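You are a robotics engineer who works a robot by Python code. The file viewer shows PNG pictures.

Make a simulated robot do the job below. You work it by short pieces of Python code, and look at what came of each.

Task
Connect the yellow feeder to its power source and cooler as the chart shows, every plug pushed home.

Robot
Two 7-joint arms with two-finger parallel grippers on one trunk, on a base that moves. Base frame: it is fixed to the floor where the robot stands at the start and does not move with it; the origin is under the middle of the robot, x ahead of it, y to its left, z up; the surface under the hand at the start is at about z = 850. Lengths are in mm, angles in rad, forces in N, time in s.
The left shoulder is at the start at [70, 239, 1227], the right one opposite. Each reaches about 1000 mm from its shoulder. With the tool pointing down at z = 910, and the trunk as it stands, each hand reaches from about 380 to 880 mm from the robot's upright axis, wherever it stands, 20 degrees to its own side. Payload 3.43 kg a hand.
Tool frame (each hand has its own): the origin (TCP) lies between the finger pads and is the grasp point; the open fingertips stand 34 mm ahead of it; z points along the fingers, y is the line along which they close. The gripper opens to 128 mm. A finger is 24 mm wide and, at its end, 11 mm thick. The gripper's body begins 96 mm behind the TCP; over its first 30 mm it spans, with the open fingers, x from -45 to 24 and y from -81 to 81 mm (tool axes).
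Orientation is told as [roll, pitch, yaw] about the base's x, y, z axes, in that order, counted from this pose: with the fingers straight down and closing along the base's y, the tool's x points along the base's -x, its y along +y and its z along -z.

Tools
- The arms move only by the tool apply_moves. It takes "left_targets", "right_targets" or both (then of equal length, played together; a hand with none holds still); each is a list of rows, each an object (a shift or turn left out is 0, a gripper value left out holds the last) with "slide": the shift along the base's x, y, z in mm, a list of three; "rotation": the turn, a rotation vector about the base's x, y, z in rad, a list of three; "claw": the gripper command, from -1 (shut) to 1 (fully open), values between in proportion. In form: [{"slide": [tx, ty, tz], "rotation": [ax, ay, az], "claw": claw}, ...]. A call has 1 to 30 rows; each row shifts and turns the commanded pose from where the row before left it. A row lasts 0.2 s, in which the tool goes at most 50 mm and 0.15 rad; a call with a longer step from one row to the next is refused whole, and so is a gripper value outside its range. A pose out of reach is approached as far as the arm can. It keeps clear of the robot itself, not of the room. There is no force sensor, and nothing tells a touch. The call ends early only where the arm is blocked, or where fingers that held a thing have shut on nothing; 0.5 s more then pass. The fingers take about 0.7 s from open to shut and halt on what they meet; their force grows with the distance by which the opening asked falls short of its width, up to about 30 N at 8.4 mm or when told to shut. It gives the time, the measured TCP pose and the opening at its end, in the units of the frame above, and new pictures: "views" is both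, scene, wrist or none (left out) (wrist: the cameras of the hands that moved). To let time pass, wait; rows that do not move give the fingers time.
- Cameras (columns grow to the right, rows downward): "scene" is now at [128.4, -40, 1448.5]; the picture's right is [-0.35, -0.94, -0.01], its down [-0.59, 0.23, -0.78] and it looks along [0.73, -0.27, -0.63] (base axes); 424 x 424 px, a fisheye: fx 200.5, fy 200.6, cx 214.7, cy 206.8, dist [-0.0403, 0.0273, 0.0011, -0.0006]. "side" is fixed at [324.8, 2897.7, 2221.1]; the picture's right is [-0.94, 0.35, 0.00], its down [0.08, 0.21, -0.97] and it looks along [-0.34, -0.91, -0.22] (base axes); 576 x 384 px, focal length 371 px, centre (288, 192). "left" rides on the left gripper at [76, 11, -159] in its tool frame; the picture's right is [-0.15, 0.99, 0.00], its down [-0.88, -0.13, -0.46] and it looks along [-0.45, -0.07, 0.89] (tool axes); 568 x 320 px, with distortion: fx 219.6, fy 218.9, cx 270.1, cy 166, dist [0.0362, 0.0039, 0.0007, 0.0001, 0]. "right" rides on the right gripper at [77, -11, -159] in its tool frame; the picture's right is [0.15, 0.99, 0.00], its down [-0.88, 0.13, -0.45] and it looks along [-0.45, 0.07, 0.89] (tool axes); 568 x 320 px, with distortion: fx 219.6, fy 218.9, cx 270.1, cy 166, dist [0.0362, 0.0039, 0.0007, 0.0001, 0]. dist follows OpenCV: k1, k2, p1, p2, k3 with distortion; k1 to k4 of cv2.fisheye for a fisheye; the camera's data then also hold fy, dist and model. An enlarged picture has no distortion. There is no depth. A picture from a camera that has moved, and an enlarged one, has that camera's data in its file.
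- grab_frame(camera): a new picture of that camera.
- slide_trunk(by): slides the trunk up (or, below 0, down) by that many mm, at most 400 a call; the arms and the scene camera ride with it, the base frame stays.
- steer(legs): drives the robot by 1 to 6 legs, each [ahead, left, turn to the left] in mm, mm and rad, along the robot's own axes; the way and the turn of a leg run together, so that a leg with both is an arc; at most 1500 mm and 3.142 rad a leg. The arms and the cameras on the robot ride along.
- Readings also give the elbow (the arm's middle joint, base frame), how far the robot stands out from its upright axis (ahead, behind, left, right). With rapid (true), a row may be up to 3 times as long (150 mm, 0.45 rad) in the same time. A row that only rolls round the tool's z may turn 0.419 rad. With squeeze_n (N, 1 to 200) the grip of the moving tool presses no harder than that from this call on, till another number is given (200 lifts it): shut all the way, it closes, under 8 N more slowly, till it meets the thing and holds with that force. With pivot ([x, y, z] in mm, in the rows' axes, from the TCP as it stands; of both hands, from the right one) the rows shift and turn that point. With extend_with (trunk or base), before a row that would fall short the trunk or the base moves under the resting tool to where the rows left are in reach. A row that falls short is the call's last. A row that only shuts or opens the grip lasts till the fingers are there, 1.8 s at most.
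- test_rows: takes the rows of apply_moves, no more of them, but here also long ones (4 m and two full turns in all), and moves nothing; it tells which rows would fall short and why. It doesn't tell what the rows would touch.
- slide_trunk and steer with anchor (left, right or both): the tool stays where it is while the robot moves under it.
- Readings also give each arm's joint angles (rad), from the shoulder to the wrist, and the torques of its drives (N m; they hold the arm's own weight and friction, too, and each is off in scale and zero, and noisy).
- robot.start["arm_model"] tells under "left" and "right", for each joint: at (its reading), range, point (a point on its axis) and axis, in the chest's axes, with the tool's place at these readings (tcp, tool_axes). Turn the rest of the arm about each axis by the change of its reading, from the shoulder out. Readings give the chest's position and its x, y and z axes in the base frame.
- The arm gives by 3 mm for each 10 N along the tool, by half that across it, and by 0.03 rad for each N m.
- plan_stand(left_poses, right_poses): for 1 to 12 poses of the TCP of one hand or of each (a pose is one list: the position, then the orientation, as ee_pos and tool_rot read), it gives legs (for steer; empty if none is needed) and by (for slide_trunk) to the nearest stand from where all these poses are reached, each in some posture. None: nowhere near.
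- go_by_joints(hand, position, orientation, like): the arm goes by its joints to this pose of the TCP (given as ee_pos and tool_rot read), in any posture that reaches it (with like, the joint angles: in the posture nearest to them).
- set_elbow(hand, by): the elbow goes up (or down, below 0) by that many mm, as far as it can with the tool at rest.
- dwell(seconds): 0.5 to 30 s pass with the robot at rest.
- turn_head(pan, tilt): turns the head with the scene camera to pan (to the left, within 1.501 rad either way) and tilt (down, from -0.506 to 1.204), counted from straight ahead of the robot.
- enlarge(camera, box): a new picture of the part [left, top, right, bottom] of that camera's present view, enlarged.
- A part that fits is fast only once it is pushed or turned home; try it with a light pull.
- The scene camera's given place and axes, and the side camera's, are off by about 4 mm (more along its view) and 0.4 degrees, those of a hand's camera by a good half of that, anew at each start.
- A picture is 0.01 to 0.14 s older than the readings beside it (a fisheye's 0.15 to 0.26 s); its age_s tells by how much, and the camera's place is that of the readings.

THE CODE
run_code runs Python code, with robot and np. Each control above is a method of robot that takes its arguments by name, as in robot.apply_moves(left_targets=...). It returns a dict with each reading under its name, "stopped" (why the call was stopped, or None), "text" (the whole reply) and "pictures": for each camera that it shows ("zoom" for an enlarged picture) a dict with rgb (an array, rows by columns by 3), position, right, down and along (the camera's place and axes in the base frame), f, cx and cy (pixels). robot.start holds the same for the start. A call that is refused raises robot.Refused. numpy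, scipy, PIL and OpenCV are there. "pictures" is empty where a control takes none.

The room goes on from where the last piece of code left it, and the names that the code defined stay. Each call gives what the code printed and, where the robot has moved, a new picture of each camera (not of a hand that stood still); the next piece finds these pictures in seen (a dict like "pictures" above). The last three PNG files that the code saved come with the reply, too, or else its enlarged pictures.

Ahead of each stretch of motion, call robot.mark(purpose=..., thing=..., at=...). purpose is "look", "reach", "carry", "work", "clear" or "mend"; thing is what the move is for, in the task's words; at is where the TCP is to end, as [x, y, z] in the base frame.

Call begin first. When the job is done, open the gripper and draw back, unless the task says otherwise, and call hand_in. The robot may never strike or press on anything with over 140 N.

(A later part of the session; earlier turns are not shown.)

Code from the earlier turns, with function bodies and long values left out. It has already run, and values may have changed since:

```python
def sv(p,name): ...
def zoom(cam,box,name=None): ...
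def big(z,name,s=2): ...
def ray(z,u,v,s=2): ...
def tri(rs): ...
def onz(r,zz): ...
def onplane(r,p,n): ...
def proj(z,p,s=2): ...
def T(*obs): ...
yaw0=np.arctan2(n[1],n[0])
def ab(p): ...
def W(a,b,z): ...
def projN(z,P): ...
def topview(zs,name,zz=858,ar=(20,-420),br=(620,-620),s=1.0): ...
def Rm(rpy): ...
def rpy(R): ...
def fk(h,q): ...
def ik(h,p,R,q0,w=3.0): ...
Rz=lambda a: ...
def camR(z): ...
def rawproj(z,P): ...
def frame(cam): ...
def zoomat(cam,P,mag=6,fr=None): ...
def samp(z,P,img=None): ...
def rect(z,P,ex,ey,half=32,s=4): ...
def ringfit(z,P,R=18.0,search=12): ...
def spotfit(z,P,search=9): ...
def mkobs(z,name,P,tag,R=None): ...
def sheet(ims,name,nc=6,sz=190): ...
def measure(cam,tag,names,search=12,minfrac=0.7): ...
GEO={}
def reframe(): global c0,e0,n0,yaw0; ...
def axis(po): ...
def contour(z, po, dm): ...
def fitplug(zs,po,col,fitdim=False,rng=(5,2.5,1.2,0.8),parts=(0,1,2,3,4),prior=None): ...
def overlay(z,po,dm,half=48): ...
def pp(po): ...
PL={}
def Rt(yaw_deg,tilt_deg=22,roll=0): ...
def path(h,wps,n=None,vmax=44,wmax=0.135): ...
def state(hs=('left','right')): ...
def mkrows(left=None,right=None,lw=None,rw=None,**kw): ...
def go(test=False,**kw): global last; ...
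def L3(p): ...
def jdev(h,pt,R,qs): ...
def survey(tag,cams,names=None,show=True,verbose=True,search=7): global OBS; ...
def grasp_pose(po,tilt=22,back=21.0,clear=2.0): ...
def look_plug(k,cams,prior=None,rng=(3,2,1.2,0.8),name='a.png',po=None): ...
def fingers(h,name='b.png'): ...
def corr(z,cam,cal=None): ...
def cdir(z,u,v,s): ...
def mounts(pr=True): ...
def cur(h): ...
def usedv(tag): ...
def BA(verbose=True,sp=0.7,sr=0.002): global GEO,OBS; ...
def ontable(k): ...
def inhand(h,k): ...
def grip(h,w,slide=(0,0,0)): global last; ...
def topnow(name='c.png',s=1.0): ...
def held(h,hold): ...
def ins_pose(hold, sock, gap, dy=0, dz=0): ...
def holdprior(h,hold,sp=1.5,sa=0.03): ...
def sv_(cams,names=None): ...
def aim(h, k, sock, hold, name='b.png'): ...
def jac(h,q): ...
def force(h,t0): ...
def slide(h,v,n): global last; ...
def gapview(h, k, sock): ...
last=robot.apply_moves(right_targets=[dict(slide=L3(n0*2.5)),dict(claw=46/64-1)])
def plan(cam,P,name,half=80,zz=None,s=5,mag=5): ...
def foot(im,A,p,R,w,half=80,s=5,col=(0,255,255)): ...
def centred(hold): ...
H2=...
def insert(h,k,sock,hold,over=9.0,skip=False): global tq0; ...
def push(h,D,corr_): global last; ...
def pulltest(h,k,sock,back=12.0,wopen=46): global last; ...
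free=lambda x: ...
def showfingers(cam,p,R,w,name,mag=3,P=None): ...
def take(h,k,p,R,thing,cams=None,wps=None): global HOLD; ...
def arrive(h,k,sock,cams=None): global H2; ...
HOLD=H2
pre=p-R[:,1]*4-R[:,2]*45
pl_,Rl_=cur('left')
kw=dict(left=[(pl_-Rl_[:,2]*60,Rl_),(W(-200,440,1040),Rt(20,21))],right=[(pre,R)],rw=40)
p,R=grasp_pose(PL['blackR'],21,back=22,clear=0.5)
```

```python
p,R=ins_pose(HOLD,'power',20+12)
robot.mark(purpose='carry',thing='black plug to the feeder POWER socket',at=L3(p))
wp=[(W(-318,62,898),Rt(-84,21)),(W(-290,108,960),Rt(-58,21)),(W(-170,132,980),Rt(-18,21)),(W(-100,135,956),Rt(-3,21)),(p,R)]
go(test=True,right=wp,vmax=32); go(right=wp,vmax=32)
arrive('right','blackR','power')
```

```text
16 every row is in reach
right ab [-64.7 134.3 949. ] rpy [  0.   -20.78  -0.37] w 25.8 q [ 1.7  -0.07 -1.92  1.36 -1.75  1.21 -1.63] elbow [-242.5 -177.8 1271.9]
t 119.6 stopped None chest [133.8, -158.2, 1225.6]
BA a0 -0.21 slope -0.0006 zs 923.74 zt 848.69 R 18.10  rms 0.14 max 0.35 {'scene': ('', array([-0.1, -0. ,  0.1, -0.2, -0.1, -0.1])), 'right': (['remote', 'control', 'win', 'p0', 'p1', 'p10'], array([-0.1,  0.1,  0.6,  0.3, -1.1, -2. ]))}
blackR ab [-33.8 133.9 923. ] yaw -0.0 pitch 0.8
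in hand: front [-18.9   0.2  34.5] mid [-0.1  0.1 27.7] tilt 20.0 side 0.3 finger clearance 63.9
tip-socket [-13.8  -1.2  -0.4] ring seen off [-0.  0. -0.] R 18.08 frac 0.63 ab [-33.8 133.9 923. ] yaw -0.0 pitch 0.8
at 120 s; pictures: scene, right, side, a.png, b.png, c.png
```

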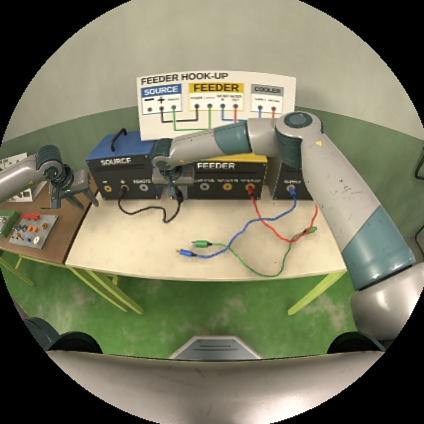

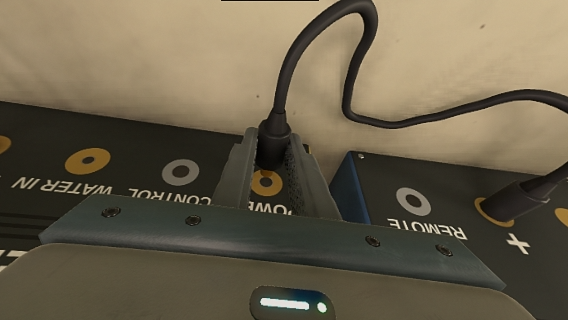

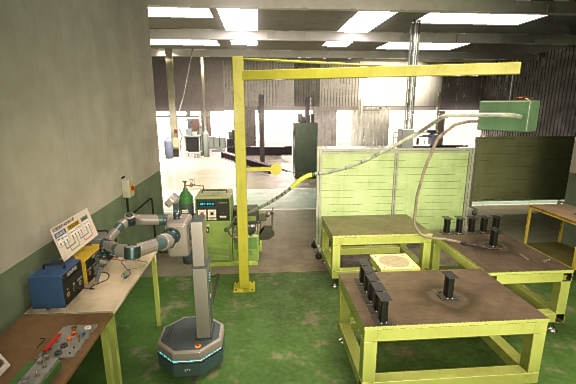

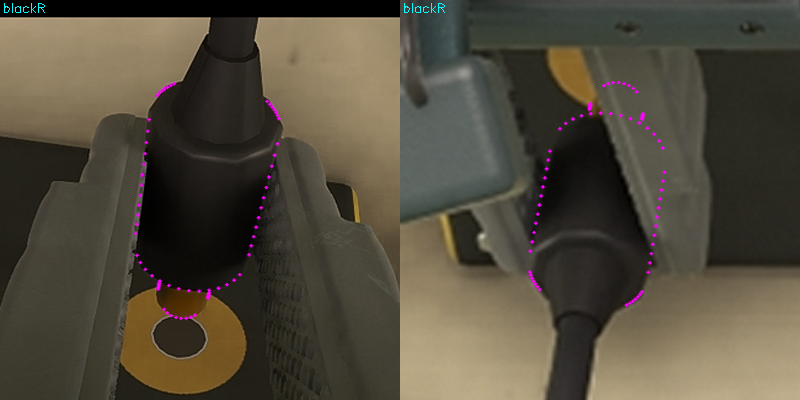

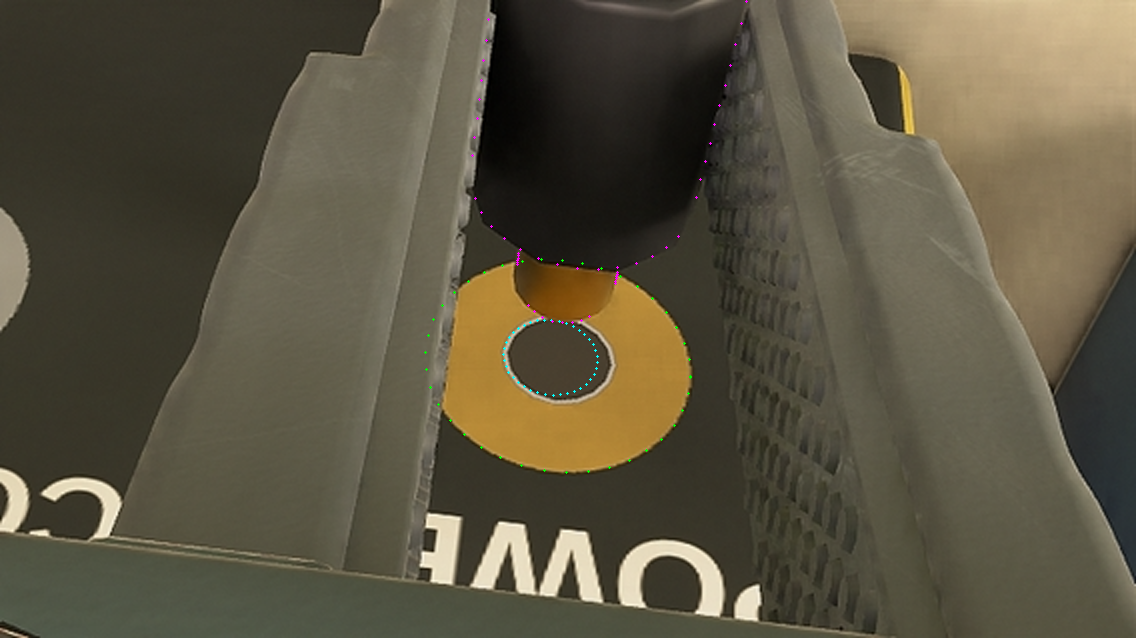

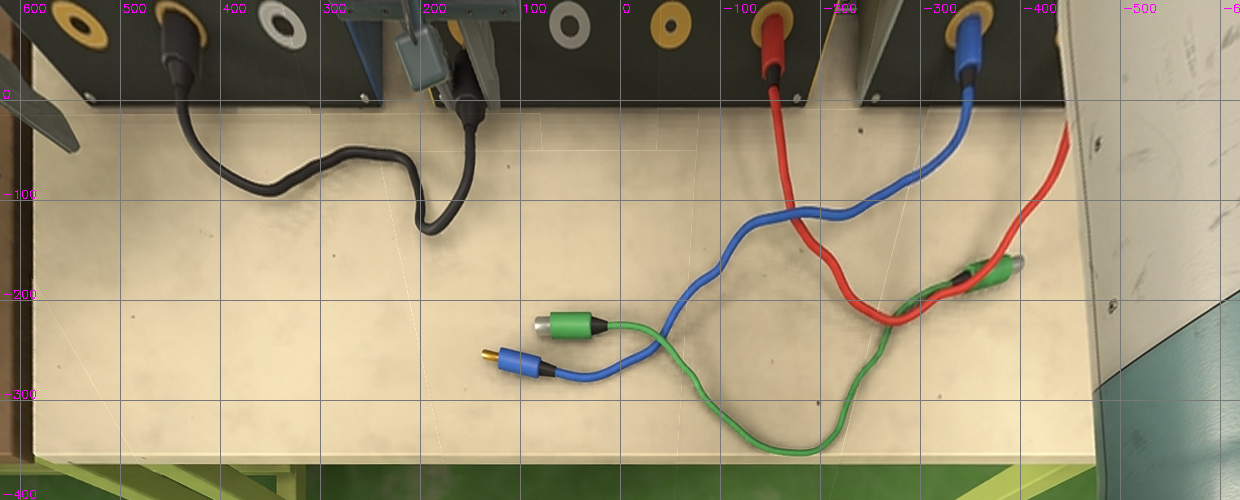

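```python
def avg(h1,h2):
    a=h1[1]+h2[1]; return (h1[0]+h2[0])/2,a/np.linalg.norm(a)
HOLD=avg(HOLD,H2)
if insert('right','blackR','power',HOLD,over=10):
    g,z=gapview('right','blackR','power')
    if g<0.6: ok=pulltest('right','blackR','power',back=13,wopen=52); topnow('a.png')
```

```text
right ab [-52.7 133.8 948.6] rpy [ -0.01 -20.62  -0.27] w 25.8 q [ 1.69 -0.07 -1.91  1.32 -1.74  1.2  -1.67] elbow [-244.9 -175.4 1264.6]
t 120.7 stopped None chest [133.8, -158.1, 1225.6]
BA a0 0.17 slope 0.0003 zs 923.72 zt 848.67 R 18.10  rms 0.14 max 0.36 {'scene': ('', array([ 0. ,  0. , -0.1, -0.2,  0. , -0. ])), 'right': (['remote', 'control', 'win', 'p0', 'p1', 'p10'], array([ 0.5, -0.1, -0.5, -0.3,  0.5, -0.2]))}
tip-socket [-4.  -0.2 -0. ] ring seen off [-0. -0.  0.] R 18.06 frac 0.50 ab [-24.  134.8 923.6] yaw 0.1 pitch 0.4
stopped None w 25.8 t 122.5
force by hand (ahead,left,up) [18.9  1.2  3.2] dtau [ 9.   6.5 -0.7 -7.6 -4.3 -1.6 -0.1]
BA a0 -0.17 slope -0.0000 zs 923.95 zt 848.87 R 18.10  rms 0.15 max 0.35 {'scene': ('', array([-0. ,  0.1, -0.6, -0.2, -0.1, -0.2])), 'right': (['remote', 'control', 'win', 'p0', 'p10'], array([-0.9, -0.2,  0.3,  0.1, -0.8,  0.6]))}
tip-socket [22.2  0.4 -2. ] ring seen off [0.  0.1 0.3] R 17.78 frac 0.31 ab [  2.2 135.3 922.2] yaw 0.2 pitch -0.8
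rim 13.64 ring 18.10 -> gap 0.06
rim 13.64 ring 18.10 -> gap 0.06
stopped None w 25.8 t 123.4
force by hand (ahead,left,up) [-7.4 -3.3  6.4] dtau [ 3.5 -0.2  0.1  2.   1.1  1.   0.1]
BA a0 0.05 slope -0.0002 zs 923.82 zt 848.73 R 18.10  rms 0.15 max 0.36 {'scene': ('', array([-0.1,  0.3, -1.1, -0.1, -0. , -0. ])), 'right': (['remote', 'control', 'win', 'p0', 'p10'], array([ 1.4,  1.3,  0.8, -1. ,  0.8,  0.7]))}
rim 13.26 ring 18.08 -> gap 0.43
BA a0 0.01 slope -0.0001 zs 923.80 zt 848.70 R 18.10  rms 0.15 max 0.36 {'scene': ('', array([-0.1,  0. ,  0. , -0.2, -0. , -0.1])), 'right': (['remote', 'control', 'win', 'p0', 'p10'], array([ 0.3,  0.5, -0. , -0.4, -0.6,  0.4]))}
rim 13.20 ring 18.10 -> gap 0.51
at 124 s; pictures: scene, right, side, c.png, b.png, a.png
```

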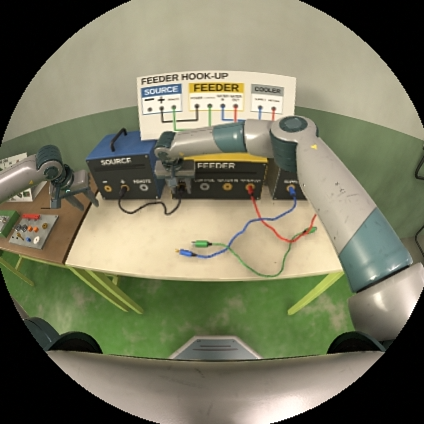

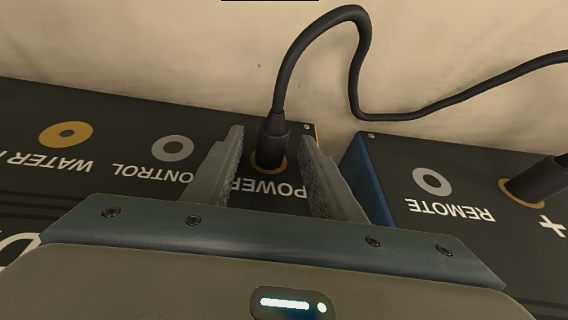

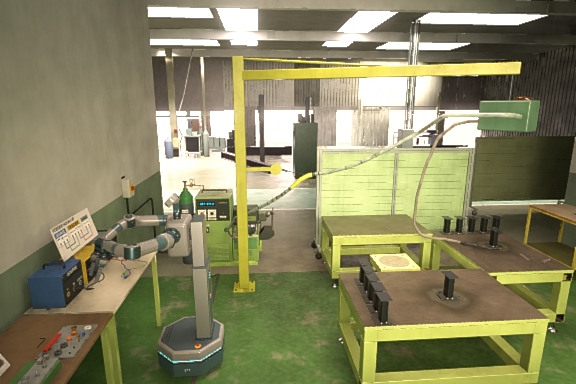

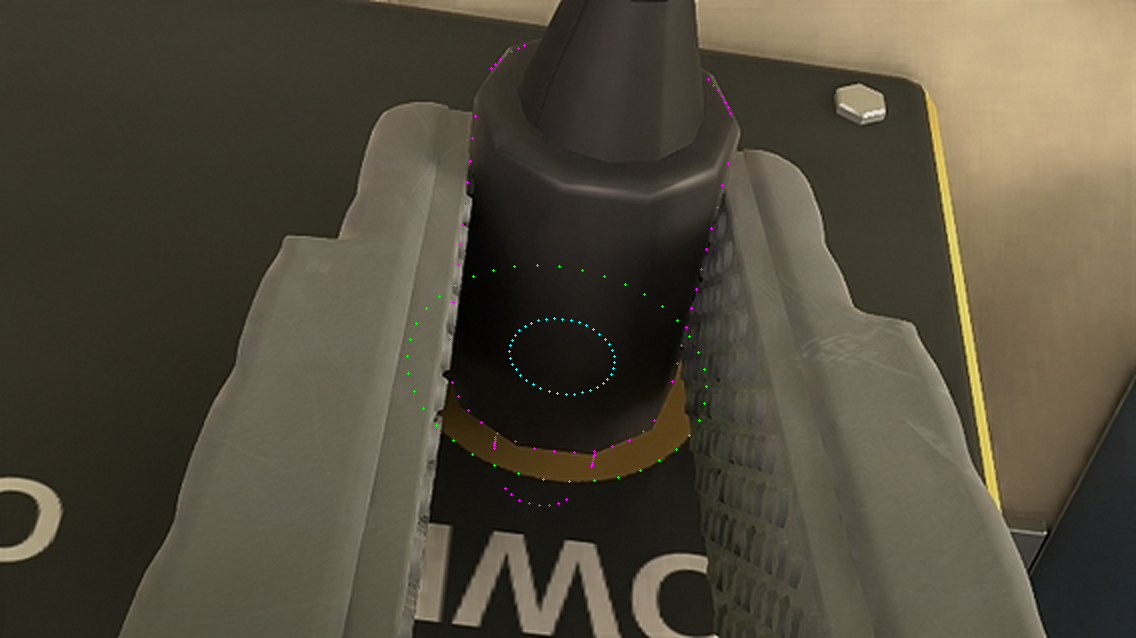

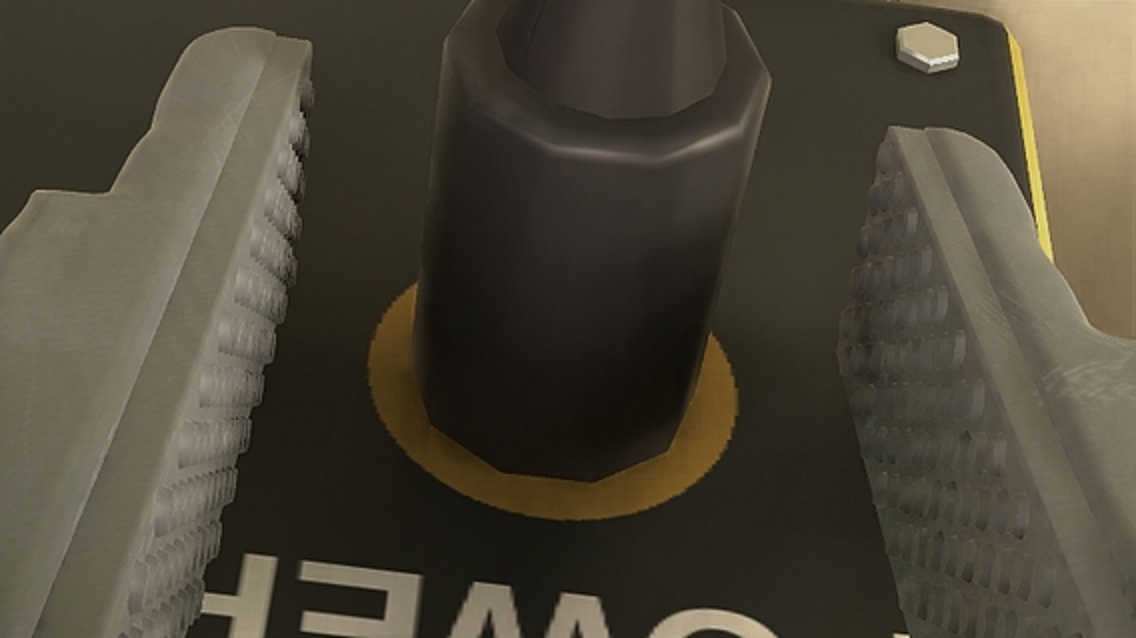

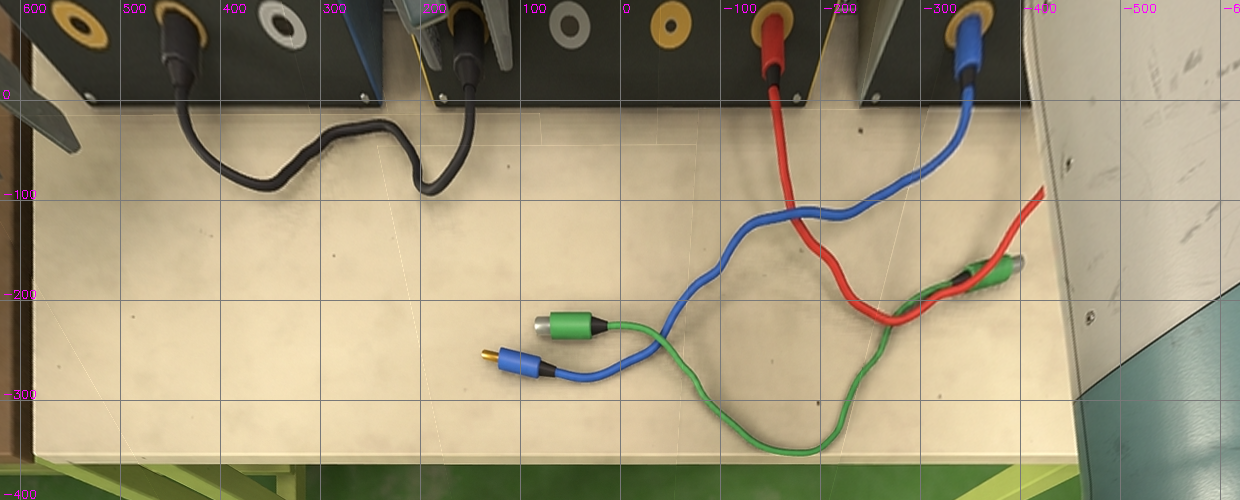

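```python
zs=look_plug('greenL',['scene'],po=np.r_[W(-226,69,GEO['zt']+12),yaw0+np.radians(89),0],prior=ontable('greenL'))
p,R=grasp_pose(PL['greenL'],20,back=22,clear=1.5); pre=p-R[:,2]*50
pr_,Rr_=cur('right')
robot.mark(purpose='reach',thing='left plug of the green lead',at=L3(p))
kw=dict(right=[(pr_-Rr_[:,2]*60,Rr_),(W(-280,-360,1050),Rt(-55,21))],left=[(W(-222,130,1000),Rt(75,20)),(pre,R)],lw=42)
go(test=True,**kw); go(**kw)
sv_(['scene','left','right']); state(['left'])
zs=look_plug('greenL',['left','scene'],prior=free)
p,R=grasp_pose(PL['greenL'],21+np.degrees(PL['greenL'][4]),back=22,clear=1.5)
showfingers('left',p,R,42,'b.png',2.2); topnow()
```

```text
greenL ab [-225.5   69.   860.1] yaw 89.2 pitch -1.0
16 every row is in reach
left ab [-226.3   19.9  934.4] rpy [  0.38 -19.86  89.27] w 41.7 q [ 1.73  0.1  -1.96  1.78 -1.47  1.52  0.04] elbow [-244.   256.7 1283.6]
right ab [-278.9 -357.5 1050. ] rpy [ -0.21 -21.14 -54.81] w 51.5 q [ 2.14  1.05 -2.1   2.42 -1.69  1.59 -0.86] elbow [-452.7 -595.7 1341.2]
t 129.0 stopped None chest [132.1, -162.5, 1225.9]
BA a0 0.09 slope 0.0001 zs 923.98 zt 848.91 R 18.10  rms 0.15 max 0.38 {'scene': ('', array([ 0.4,  0. ,  0.1,  0. , -0.4,  0. ])), 'left': (['control', 'p0', 'p10'], array([-0.3, -0.3, -0. ,  1.2, -1. ,  0.2])), 'right': (['supply', 'p2', 'p4', 'p6'], array([-0.8,  0.4,  0. , -0.6, -1.1,  0.1]))}
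left ab [-225.8   19.3  934. ] rpy [  0.36 -19.78  89.24] w 41.7 q [ 1.73  0.1  -1.96  1.78 -1.47  1.52  0.04] elbow [-244.1  256.7 1283.6]
t 129.0 stopped None chest [132.1, -162.5, 1225.9]
greenL ab [-225.7   68.7  860.9] yaw 87.6 pitch -5.4
at 129 s; pictures: scene, right, left, side, a.png, b.png, c.png
```

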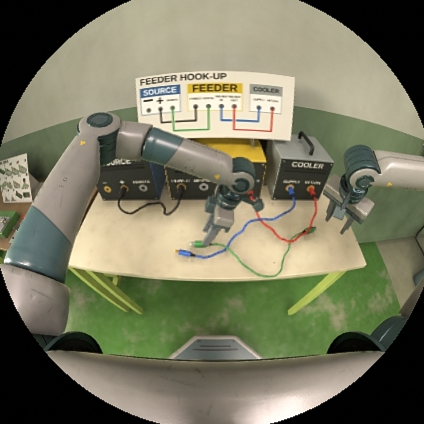

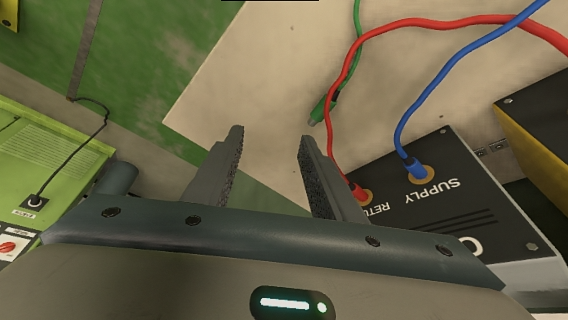

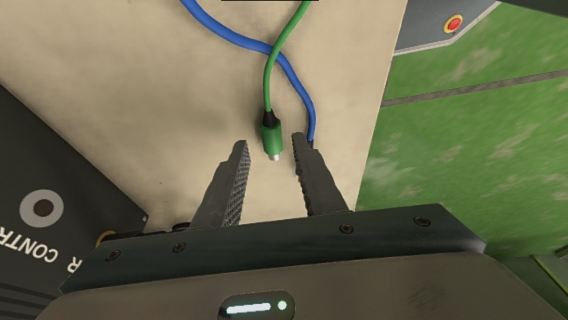

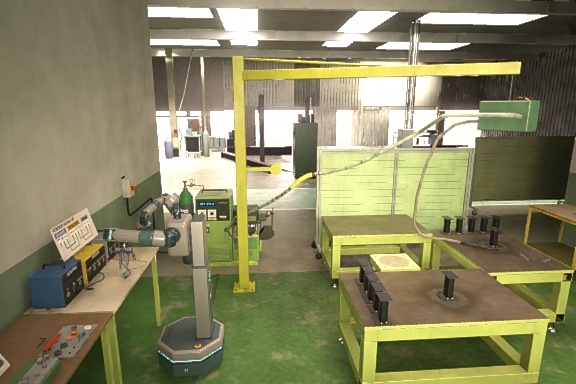

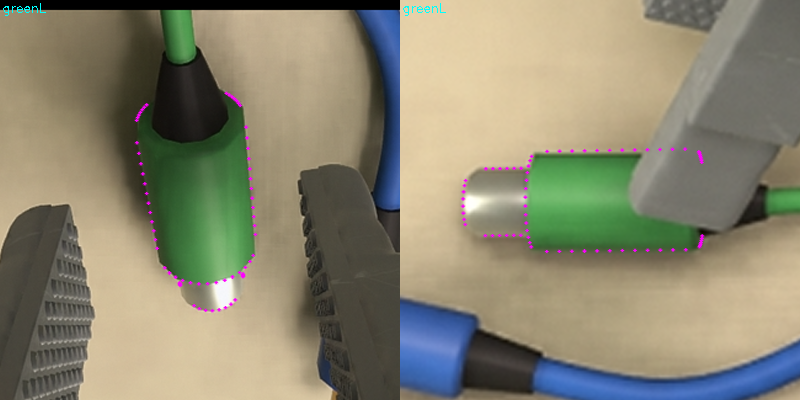

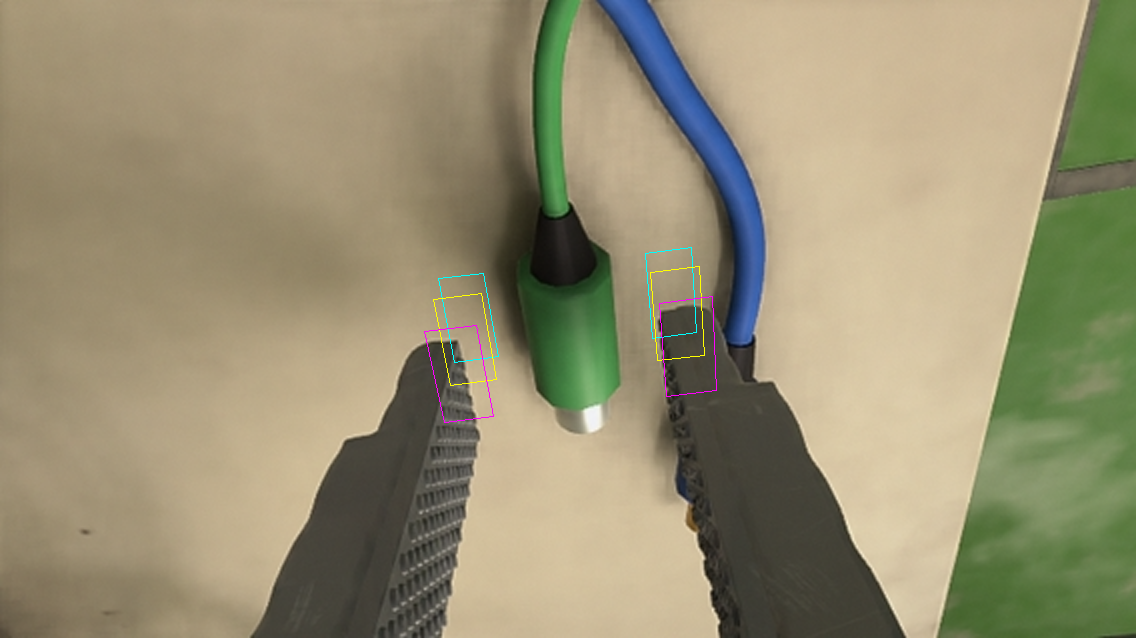

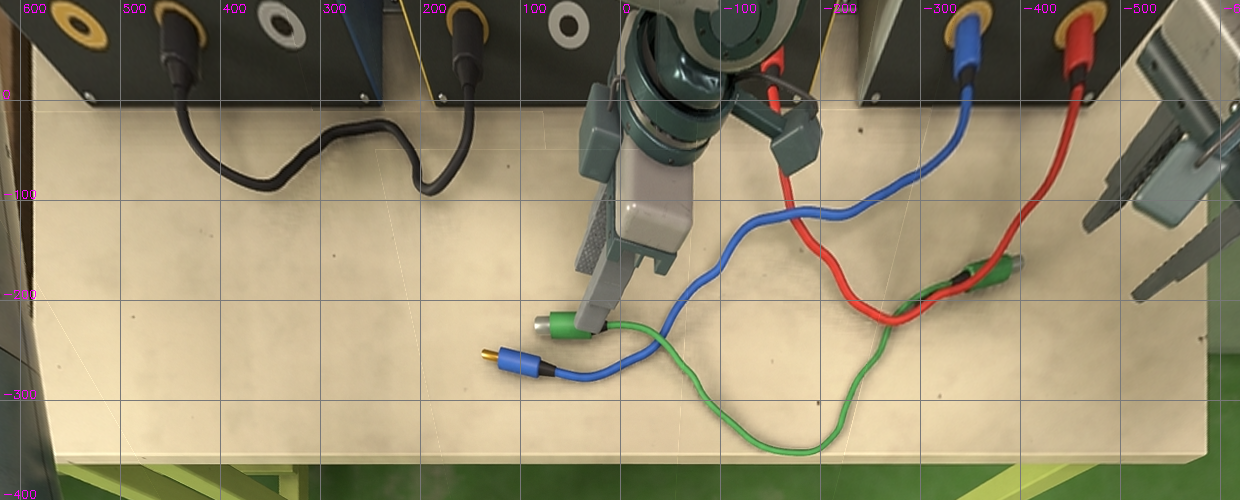

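```python
p,R=grasp_pose(PL['greenL'],17,back=22,clear=2)
ok=take('left','greenL',p,R,'left plug of the green lead')
if ok and 19<last['left_grip_width']<26:
    p,R=ins_pose(HOLD,'remote',16+12)
    robot.mark(purpose='carry',thing='green plug to the source REMOTE socket',at=L3(p))
    wp=[(W(-228,48,950),Rt(86,18)),(W(-240,200,1010),Rt(70,21))]
    go(test=True,left=wp,vmax=30); go(left=wp,vmax=30)
    sv_(['scene','left']); look_plug('greenL',['left','scene'],po=held('left',HOLD),prior=holdprior('left',HOLD,1,0.03)); H2=inhand('left','greenL')
    topnow(); big(zoomat('side',W(-220,-100,880),7),'b.png')
```

```text
left ab [-226.7   40.2  886.8] rpy [  0.01 -17.24  87.78] w 41.7 q [ 1.67  0.15 -2.01  1.83 -1.58  1.44  0.03] elbow [-243.3  279.4 1254.8]
t 130.4 stopped None chest [132.1, -162.4, 1225.9]
BA a0 -0.18 slope -0.0002 zs 924.00 zt 848.93 R 18.10  rms 0.14 max 0.40 {'scene': ('', array([-0. , -0.1,  0.3, -0.1, -0.1, -0.1])), 'left': (['p0', 'p10'], array([-0.3, -0.2, -0.1,  0.2, -0.9,  0.6]))}
greenL ab [-224.9   69.1  860.4] yaw 87.6 pitch -5.2
in hand: front [-19.9  -0.5  34.1] mid [-1.4 -0.4 26.4] tilt 22.5 side -0.1 finger clearance 2.1
off target [0.3 0.5 0.1]
width 22.7 None 131.0
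BA a0 0.10 slope -0.0000 zs 924.06 zt 848.99 R 18.10  rms 0.14 max 0.40 {'scene': ('', array([-0.1,  0. ,  0.1,  0.1, -0.2, -0.2])), 'left': (['p0', 'p10'], array([ 0.2, -0.2,  0.1,  0.2,  0.3,  0.3]))}
greenL ab [-224.8   68.5  860.3] yaw 87.6 pitch -4.4
in hand: front [-19.6  -0.2  33.4] mid [-1.  -0.1 26. ] tilt 21.7 side -0.1 finger clearance 1.4
10 every row is in reach
left ab [-241.4  199.2 1010.2] rpy [  0.13 -20.81  70.15] w 22.7 q [ 1.94  0.54 -2.    2.2  -1.57  1.54 -0.33] elbow [-310.9  436.8 1351.6]
t 133.5 stopped None chest [131.3, -160.7, 1225.2]
BA a0 -0.03 slope 0.0005 zs 924.20 zt 849.14 R 18.10  rms 0.14 max 0.40 {'scene': ('', array([-0. ,  0.1, -0.4,  0.2, -0.3, -0.2])), 'left': (['remote', 'p0'], array([ 0.3, -0.2, -0.4,  0.6,  0.5, -0.4]))}
greenL ab [-232.1  225.9  987.6] yaw 70.7 pitch -0.9
in hand: front [-18.9  -0.2  31.9] mid [-0.3 -0.4 24.5] tilt 21.7 side 0.4 finger clearance 125.6
at 134 s; pictures: scene, left, side, a.png, c.png, b.png
```

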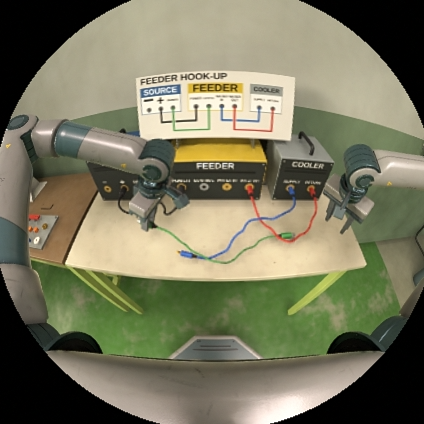

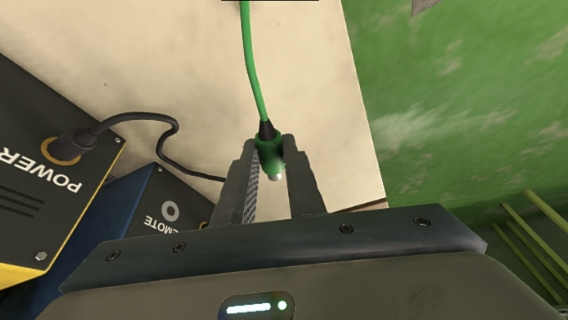

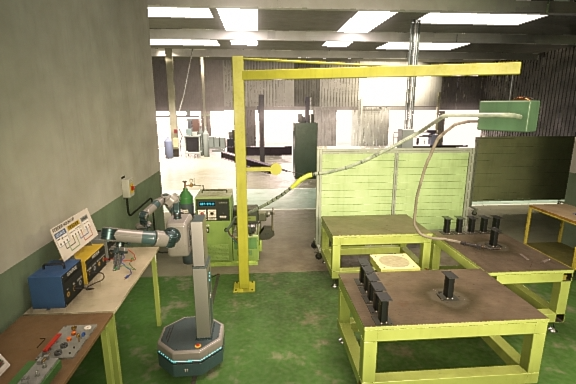

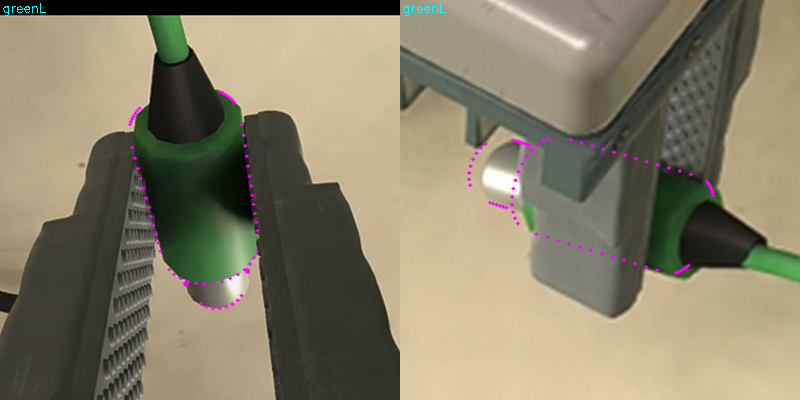

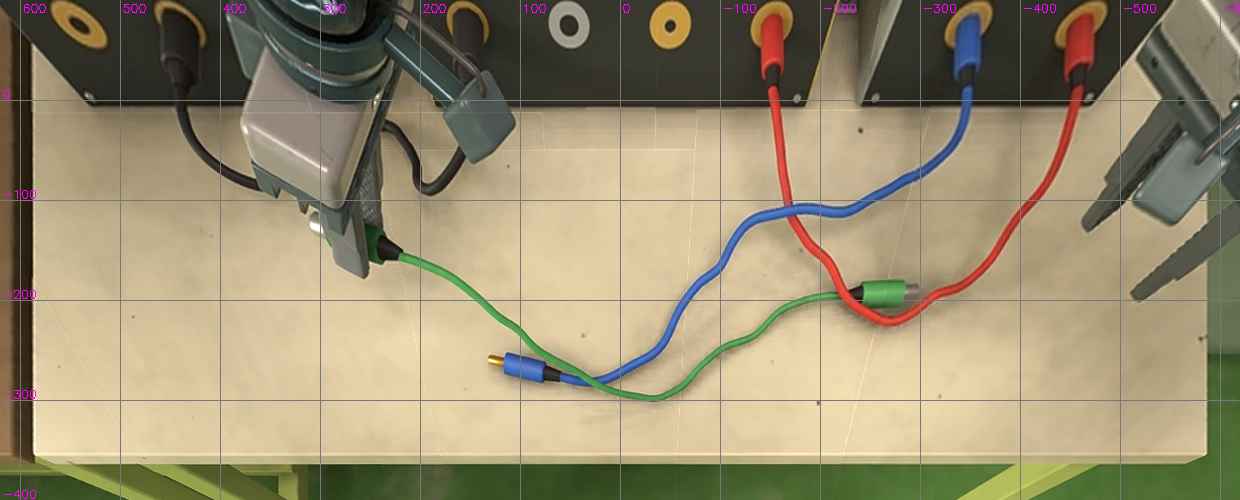

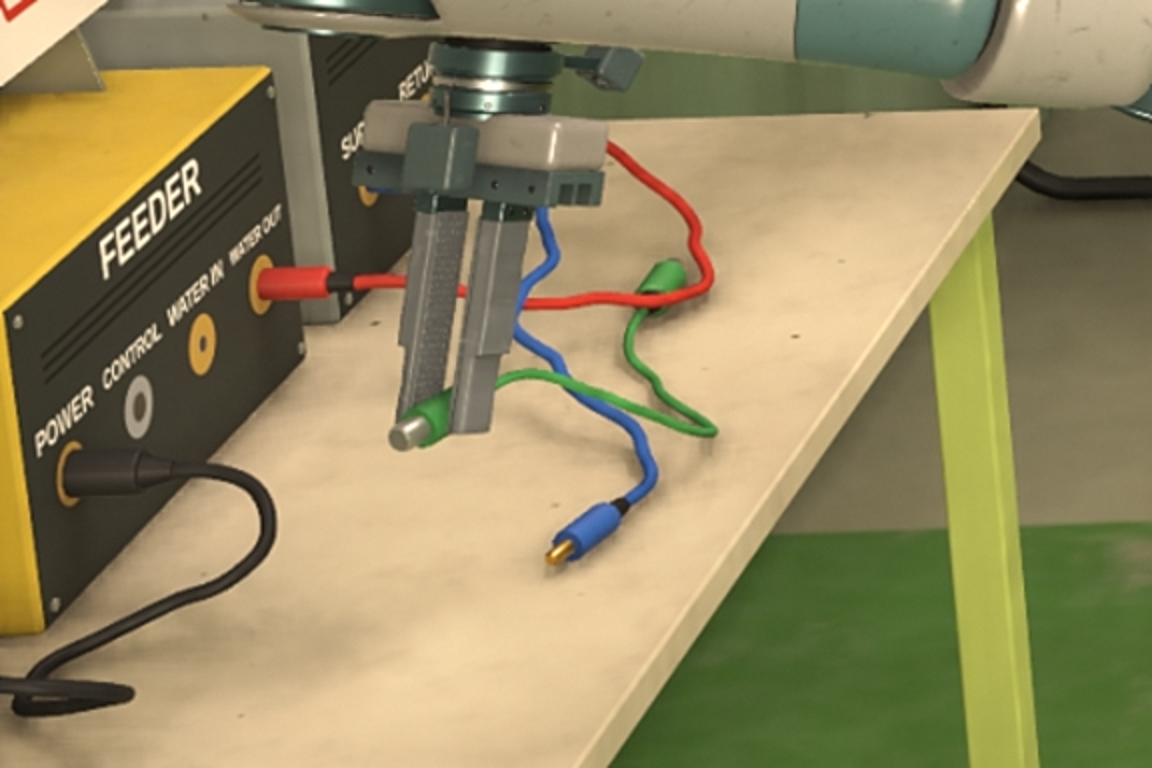

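```python
tq=np.array(last['left_joint torques'])
go(left=[(W(-235,305,1012),Rt(42,21.7))],vmax=22); force('left',tq)
sv_(['scene','left']); topnow(); big(zoomat('side',W(-220,-100,880),7),'b.png')
```

```text
left ab [-234.8  306.  1011.8] rpy [  0.01 -21.6   41.8 ] w 22.7 q [ 2.    0.89 -2.1   2.34 -1.84  1.46 -0.98] elbow [-403.4  556.9 1332.9]
t 135.6 stopped None chest [130.6, -161.3, 1226.8]
force by hand (ahead,left,up) [ 3.1 -0.7 -4.9] dtau [-3.6 -3.8 -0.1 -0.1 -0.5 -0.3 -0. ]
BA a0 0.03 slope 0.0005 zs 924.28 zt 849.23 R 18.10  rms 0.13 max 0.36 {'scene': ('', array([ 0.1,  0.1, -0.1,  0.1, -0.3,  0.1])), 'left': (['remote', 'p0', 'p1', 'p7', 'p10'], array([ 0.5, -0.2, -0. , -0.2,  0.8,  0.4]))}
at 136 s; pictures: scene, left, side, c.png, b.png
```

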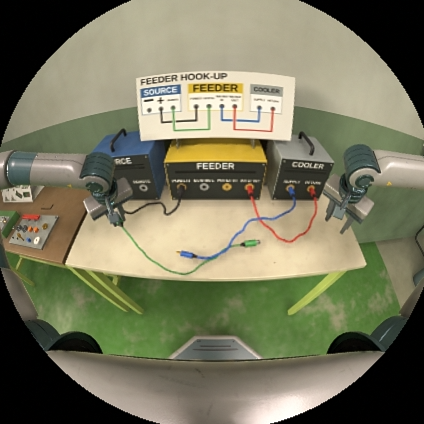

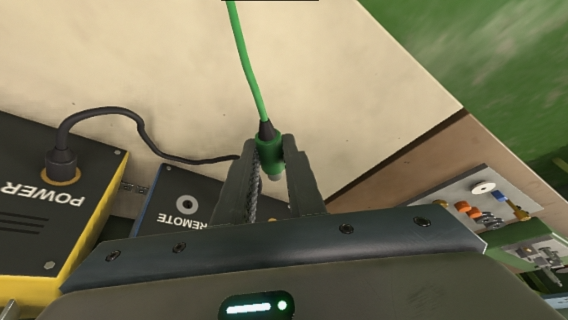

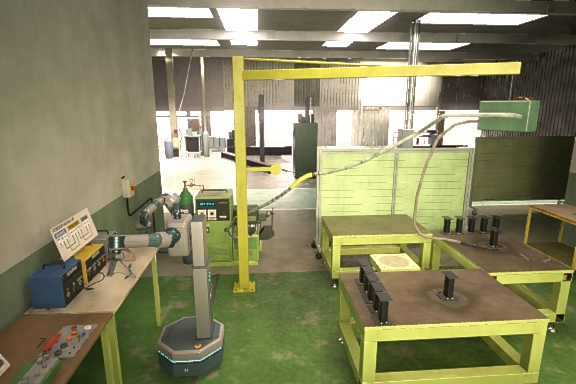

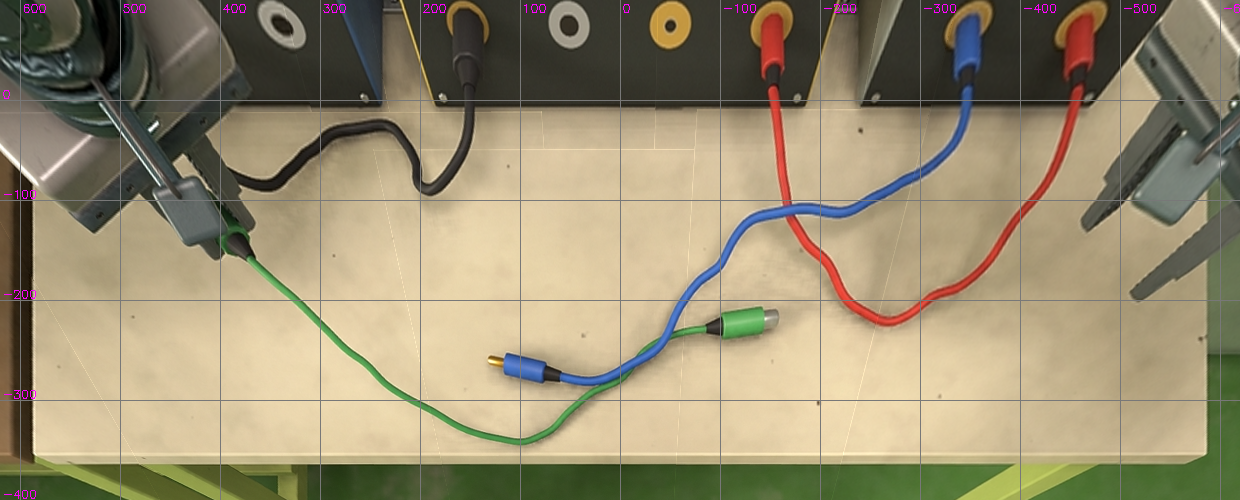

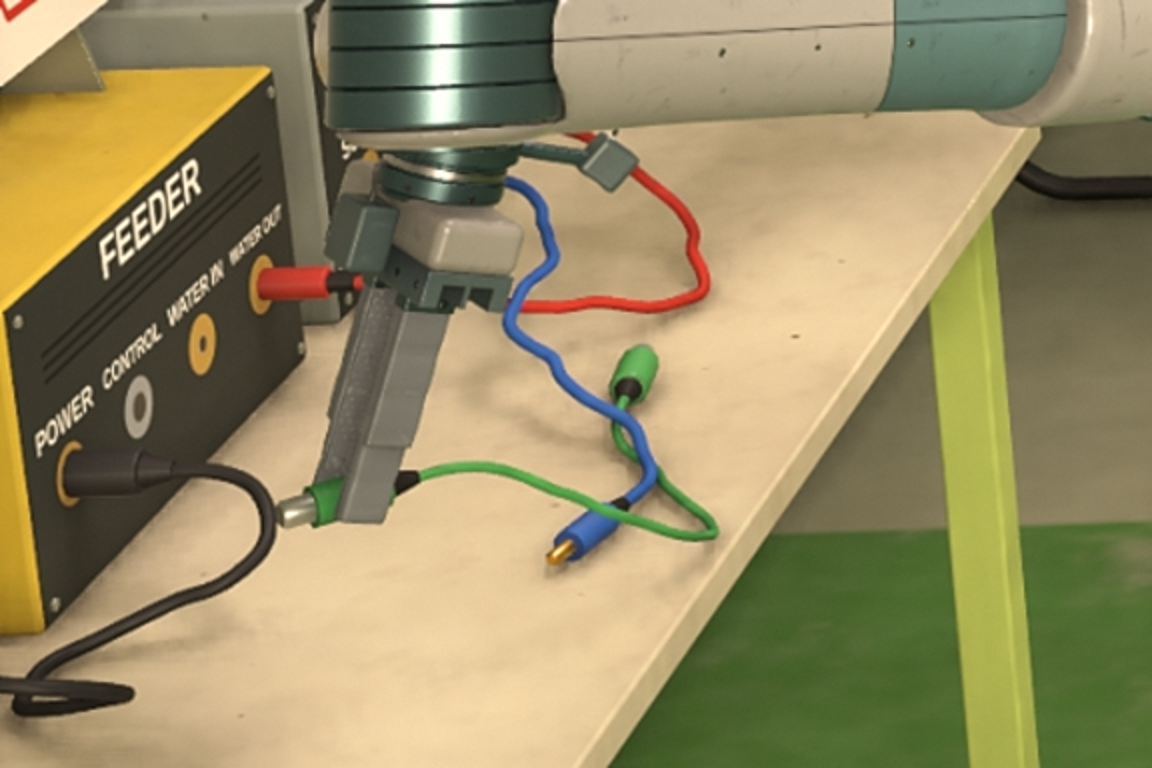

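```python
p,R=ins_pose(HOLD,'remote',16+12)
wp=[(W(-150,304,1028),Rt(22,21.7)),(W(-85,301,968),Rt(4,21.7)),(p,R)]
go(test=True,left=wp,vmax=30); go(left=wp,vmax=30)
arrive('left','greenL','remote')
```

```text
9 every row is in reach
left ab [-60.1 301.1 948.6] rpy [ -0.35 -22.12   0.3 ] w 22.7 q [ 1.82  0.82 -2.1   1.82 -1.85  0.98 -2.04] elbow [-363.8  531.4 1288.2]
t 137.8 stopped None chest [131.1, -161.4, 1226.5]
BA a0 -0.15 slope 0.0000 zs 924.35 zt 849.23 R 18.10  rms 0.13 max 0.35 {'scene': ('', array([ 0.1, -0. ,  0.2, -0.1, -0.2, -0.1])), 'left': (['minus', 'control', 'p0', 'p10'], array([ 0.1, -0.4,  0.7,  0.9,  1.1, -0.7]))}
greenL ab [-29.6 300.9 924.7] yaw 0.4 pitch 0.0
in hand: front [-19.3  -0.   32.7] mid [-0.7 -0.1 25.2] tilt 22.0 side 0.2 finger clearance 62.5
tip-socket [-13.6   1.1   0.3] ring seen off [ 0.  -0.  -0.1] R 18.11 frac 0.53 ab [-29.6 300.9 924.7] yaw 0.4 pitch 0.0
at 138 s; pictures: scene, left, side, a.png, b.png, c.png
```

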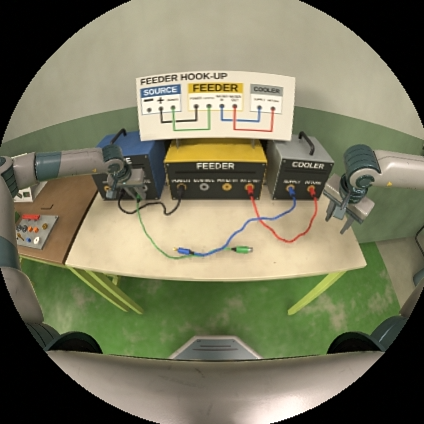

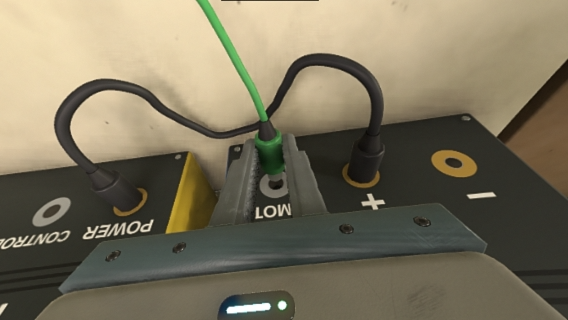

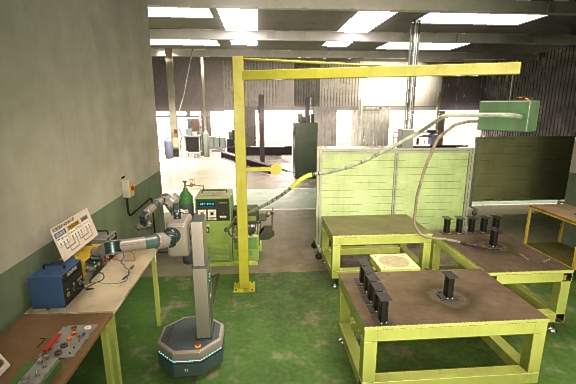

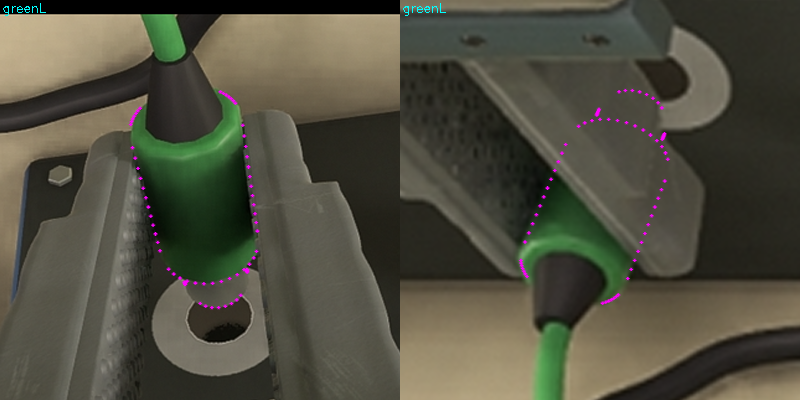

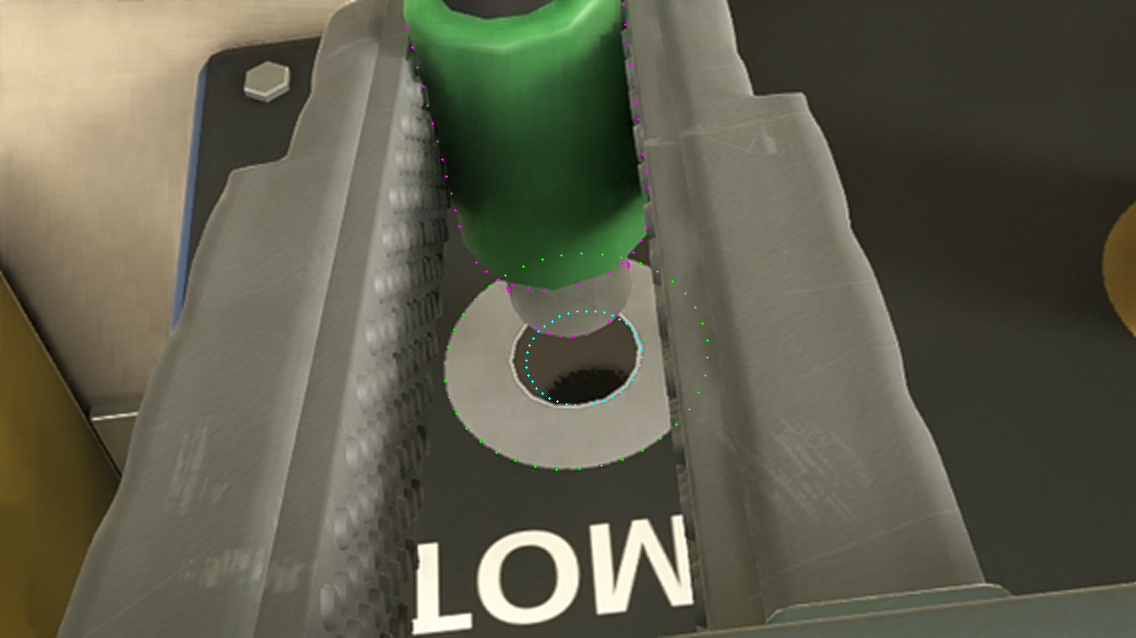

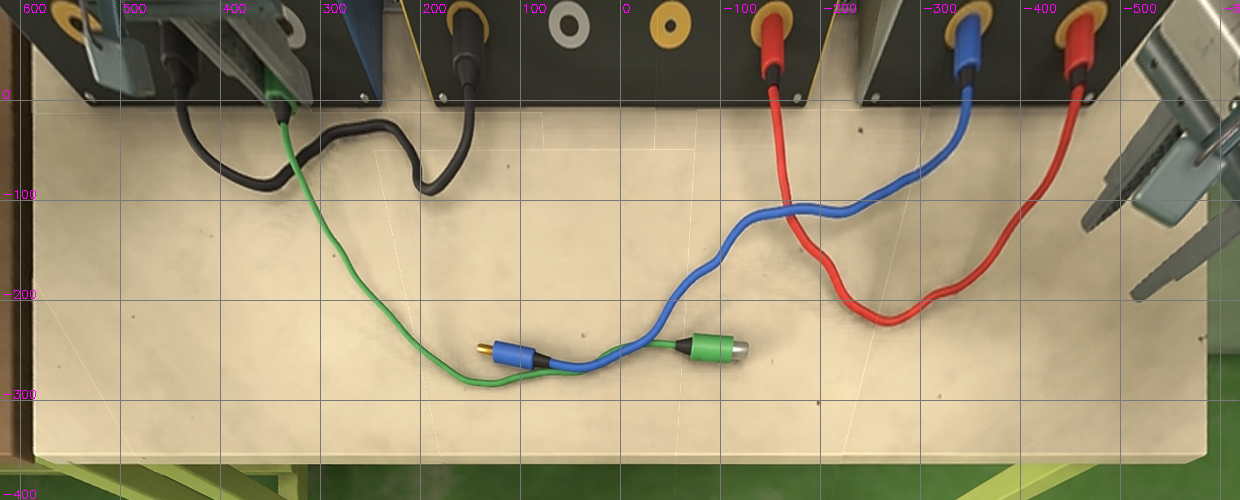

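```python
HOLD=avg(HOLD,H2)
if insert('left','greenL','remote',HOLD,over=10):
    g,z=gapview('left','greenL','remote')
    if g<0.6: ok=pulltest('left','greenL','remote',back=13.5,wopen=48); topnow('a.png')
```

```text
left ab [-50.  301.3 945.7] rpy [  0.24 -21.56  -0.27] w 22.7 q [ 1.81  0.8  -2.1   1.77 -1.82  0.98 -2.08] elbow [-357.2  525.1 1288.9]
t 138.8 stopped None chest [132.8, -161.3, 1225.2]
BA a0 0.13 slope -0.0000 zs 924.12 zt 848.99 R 18.10  rms 0.13 max 0.35 {'scene': ('', array([ 0.1,  0. ,  0.1, -0.1, -0.1, -0. ])), 'left': (['minus', 'control', 'p0', 'p10'], array([-0.3,  0.8,  0.5, -1. , -0.3, -0.5]))}
tip-socket [-2.6  0.2 -0.8] ring seen off [ 0.  -0.2 -0.1] R 18.07 frac 0.41 ab [-18.6 300.2 923.4] yaw -0.2 pitch -0.2
stopped None w 22.7 t 140.7
force by hand (ahead,left,up) [22.6 -0.1 -0.5] dtau [ 6.8 -1.4  4.6 -7.6 -3.8 -3.1 -0. ]
BA a0 0.20 slope 0.0002 zs 924.23 zt 849.07 R 18.10  rms 0.13 max 0.36 {'scene': ('', array([-0.1, -0.1,  0.1, -0.2, -0. , -0.2])), 'left': (['minus', 'control', 'p0', 'p10'], array([-0.4, -0.6, -0.2,  1.1, -0.4, -0.3]))}
tip-socket [15.5 -0.  -0. ] ring seen off [-0.   0.1  0.1] R 17.98 frac 0.28 ab [ -0.5 299.9 924.6] yaw -0.1 pitch -1.6
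rim 11.40 ring 18.10 -> gap 0.43
rim 11.40 ring 18.10 -> gap 0.43
stopped None w 22.7 t 141.9
force by hand (ahead,left,up) [-1.4 -1.3  1.8] dtau [ 1.5  0.2  0.4  0.6  0.4 -0.3 -0. ]
BA a0 0.09 slope 0.0001 zs 924.19 zt 849.02 R 18.10  rms 0.13 max 0.38 {'scene': ('', array([ 0.1,  0.3, -1. , -0. , -0.3, -0. ])), 'left': (['minus', 'control', 'p0', 'p10'], array([ 0.6, -0.2, -0.5,  0. ,  0.1, -1.3]))}
rim 10.84 ring 18.06 -> gap 1.04
came out
at 142 s; pictures: scene, left, side, c.png, b.png, a.png
```

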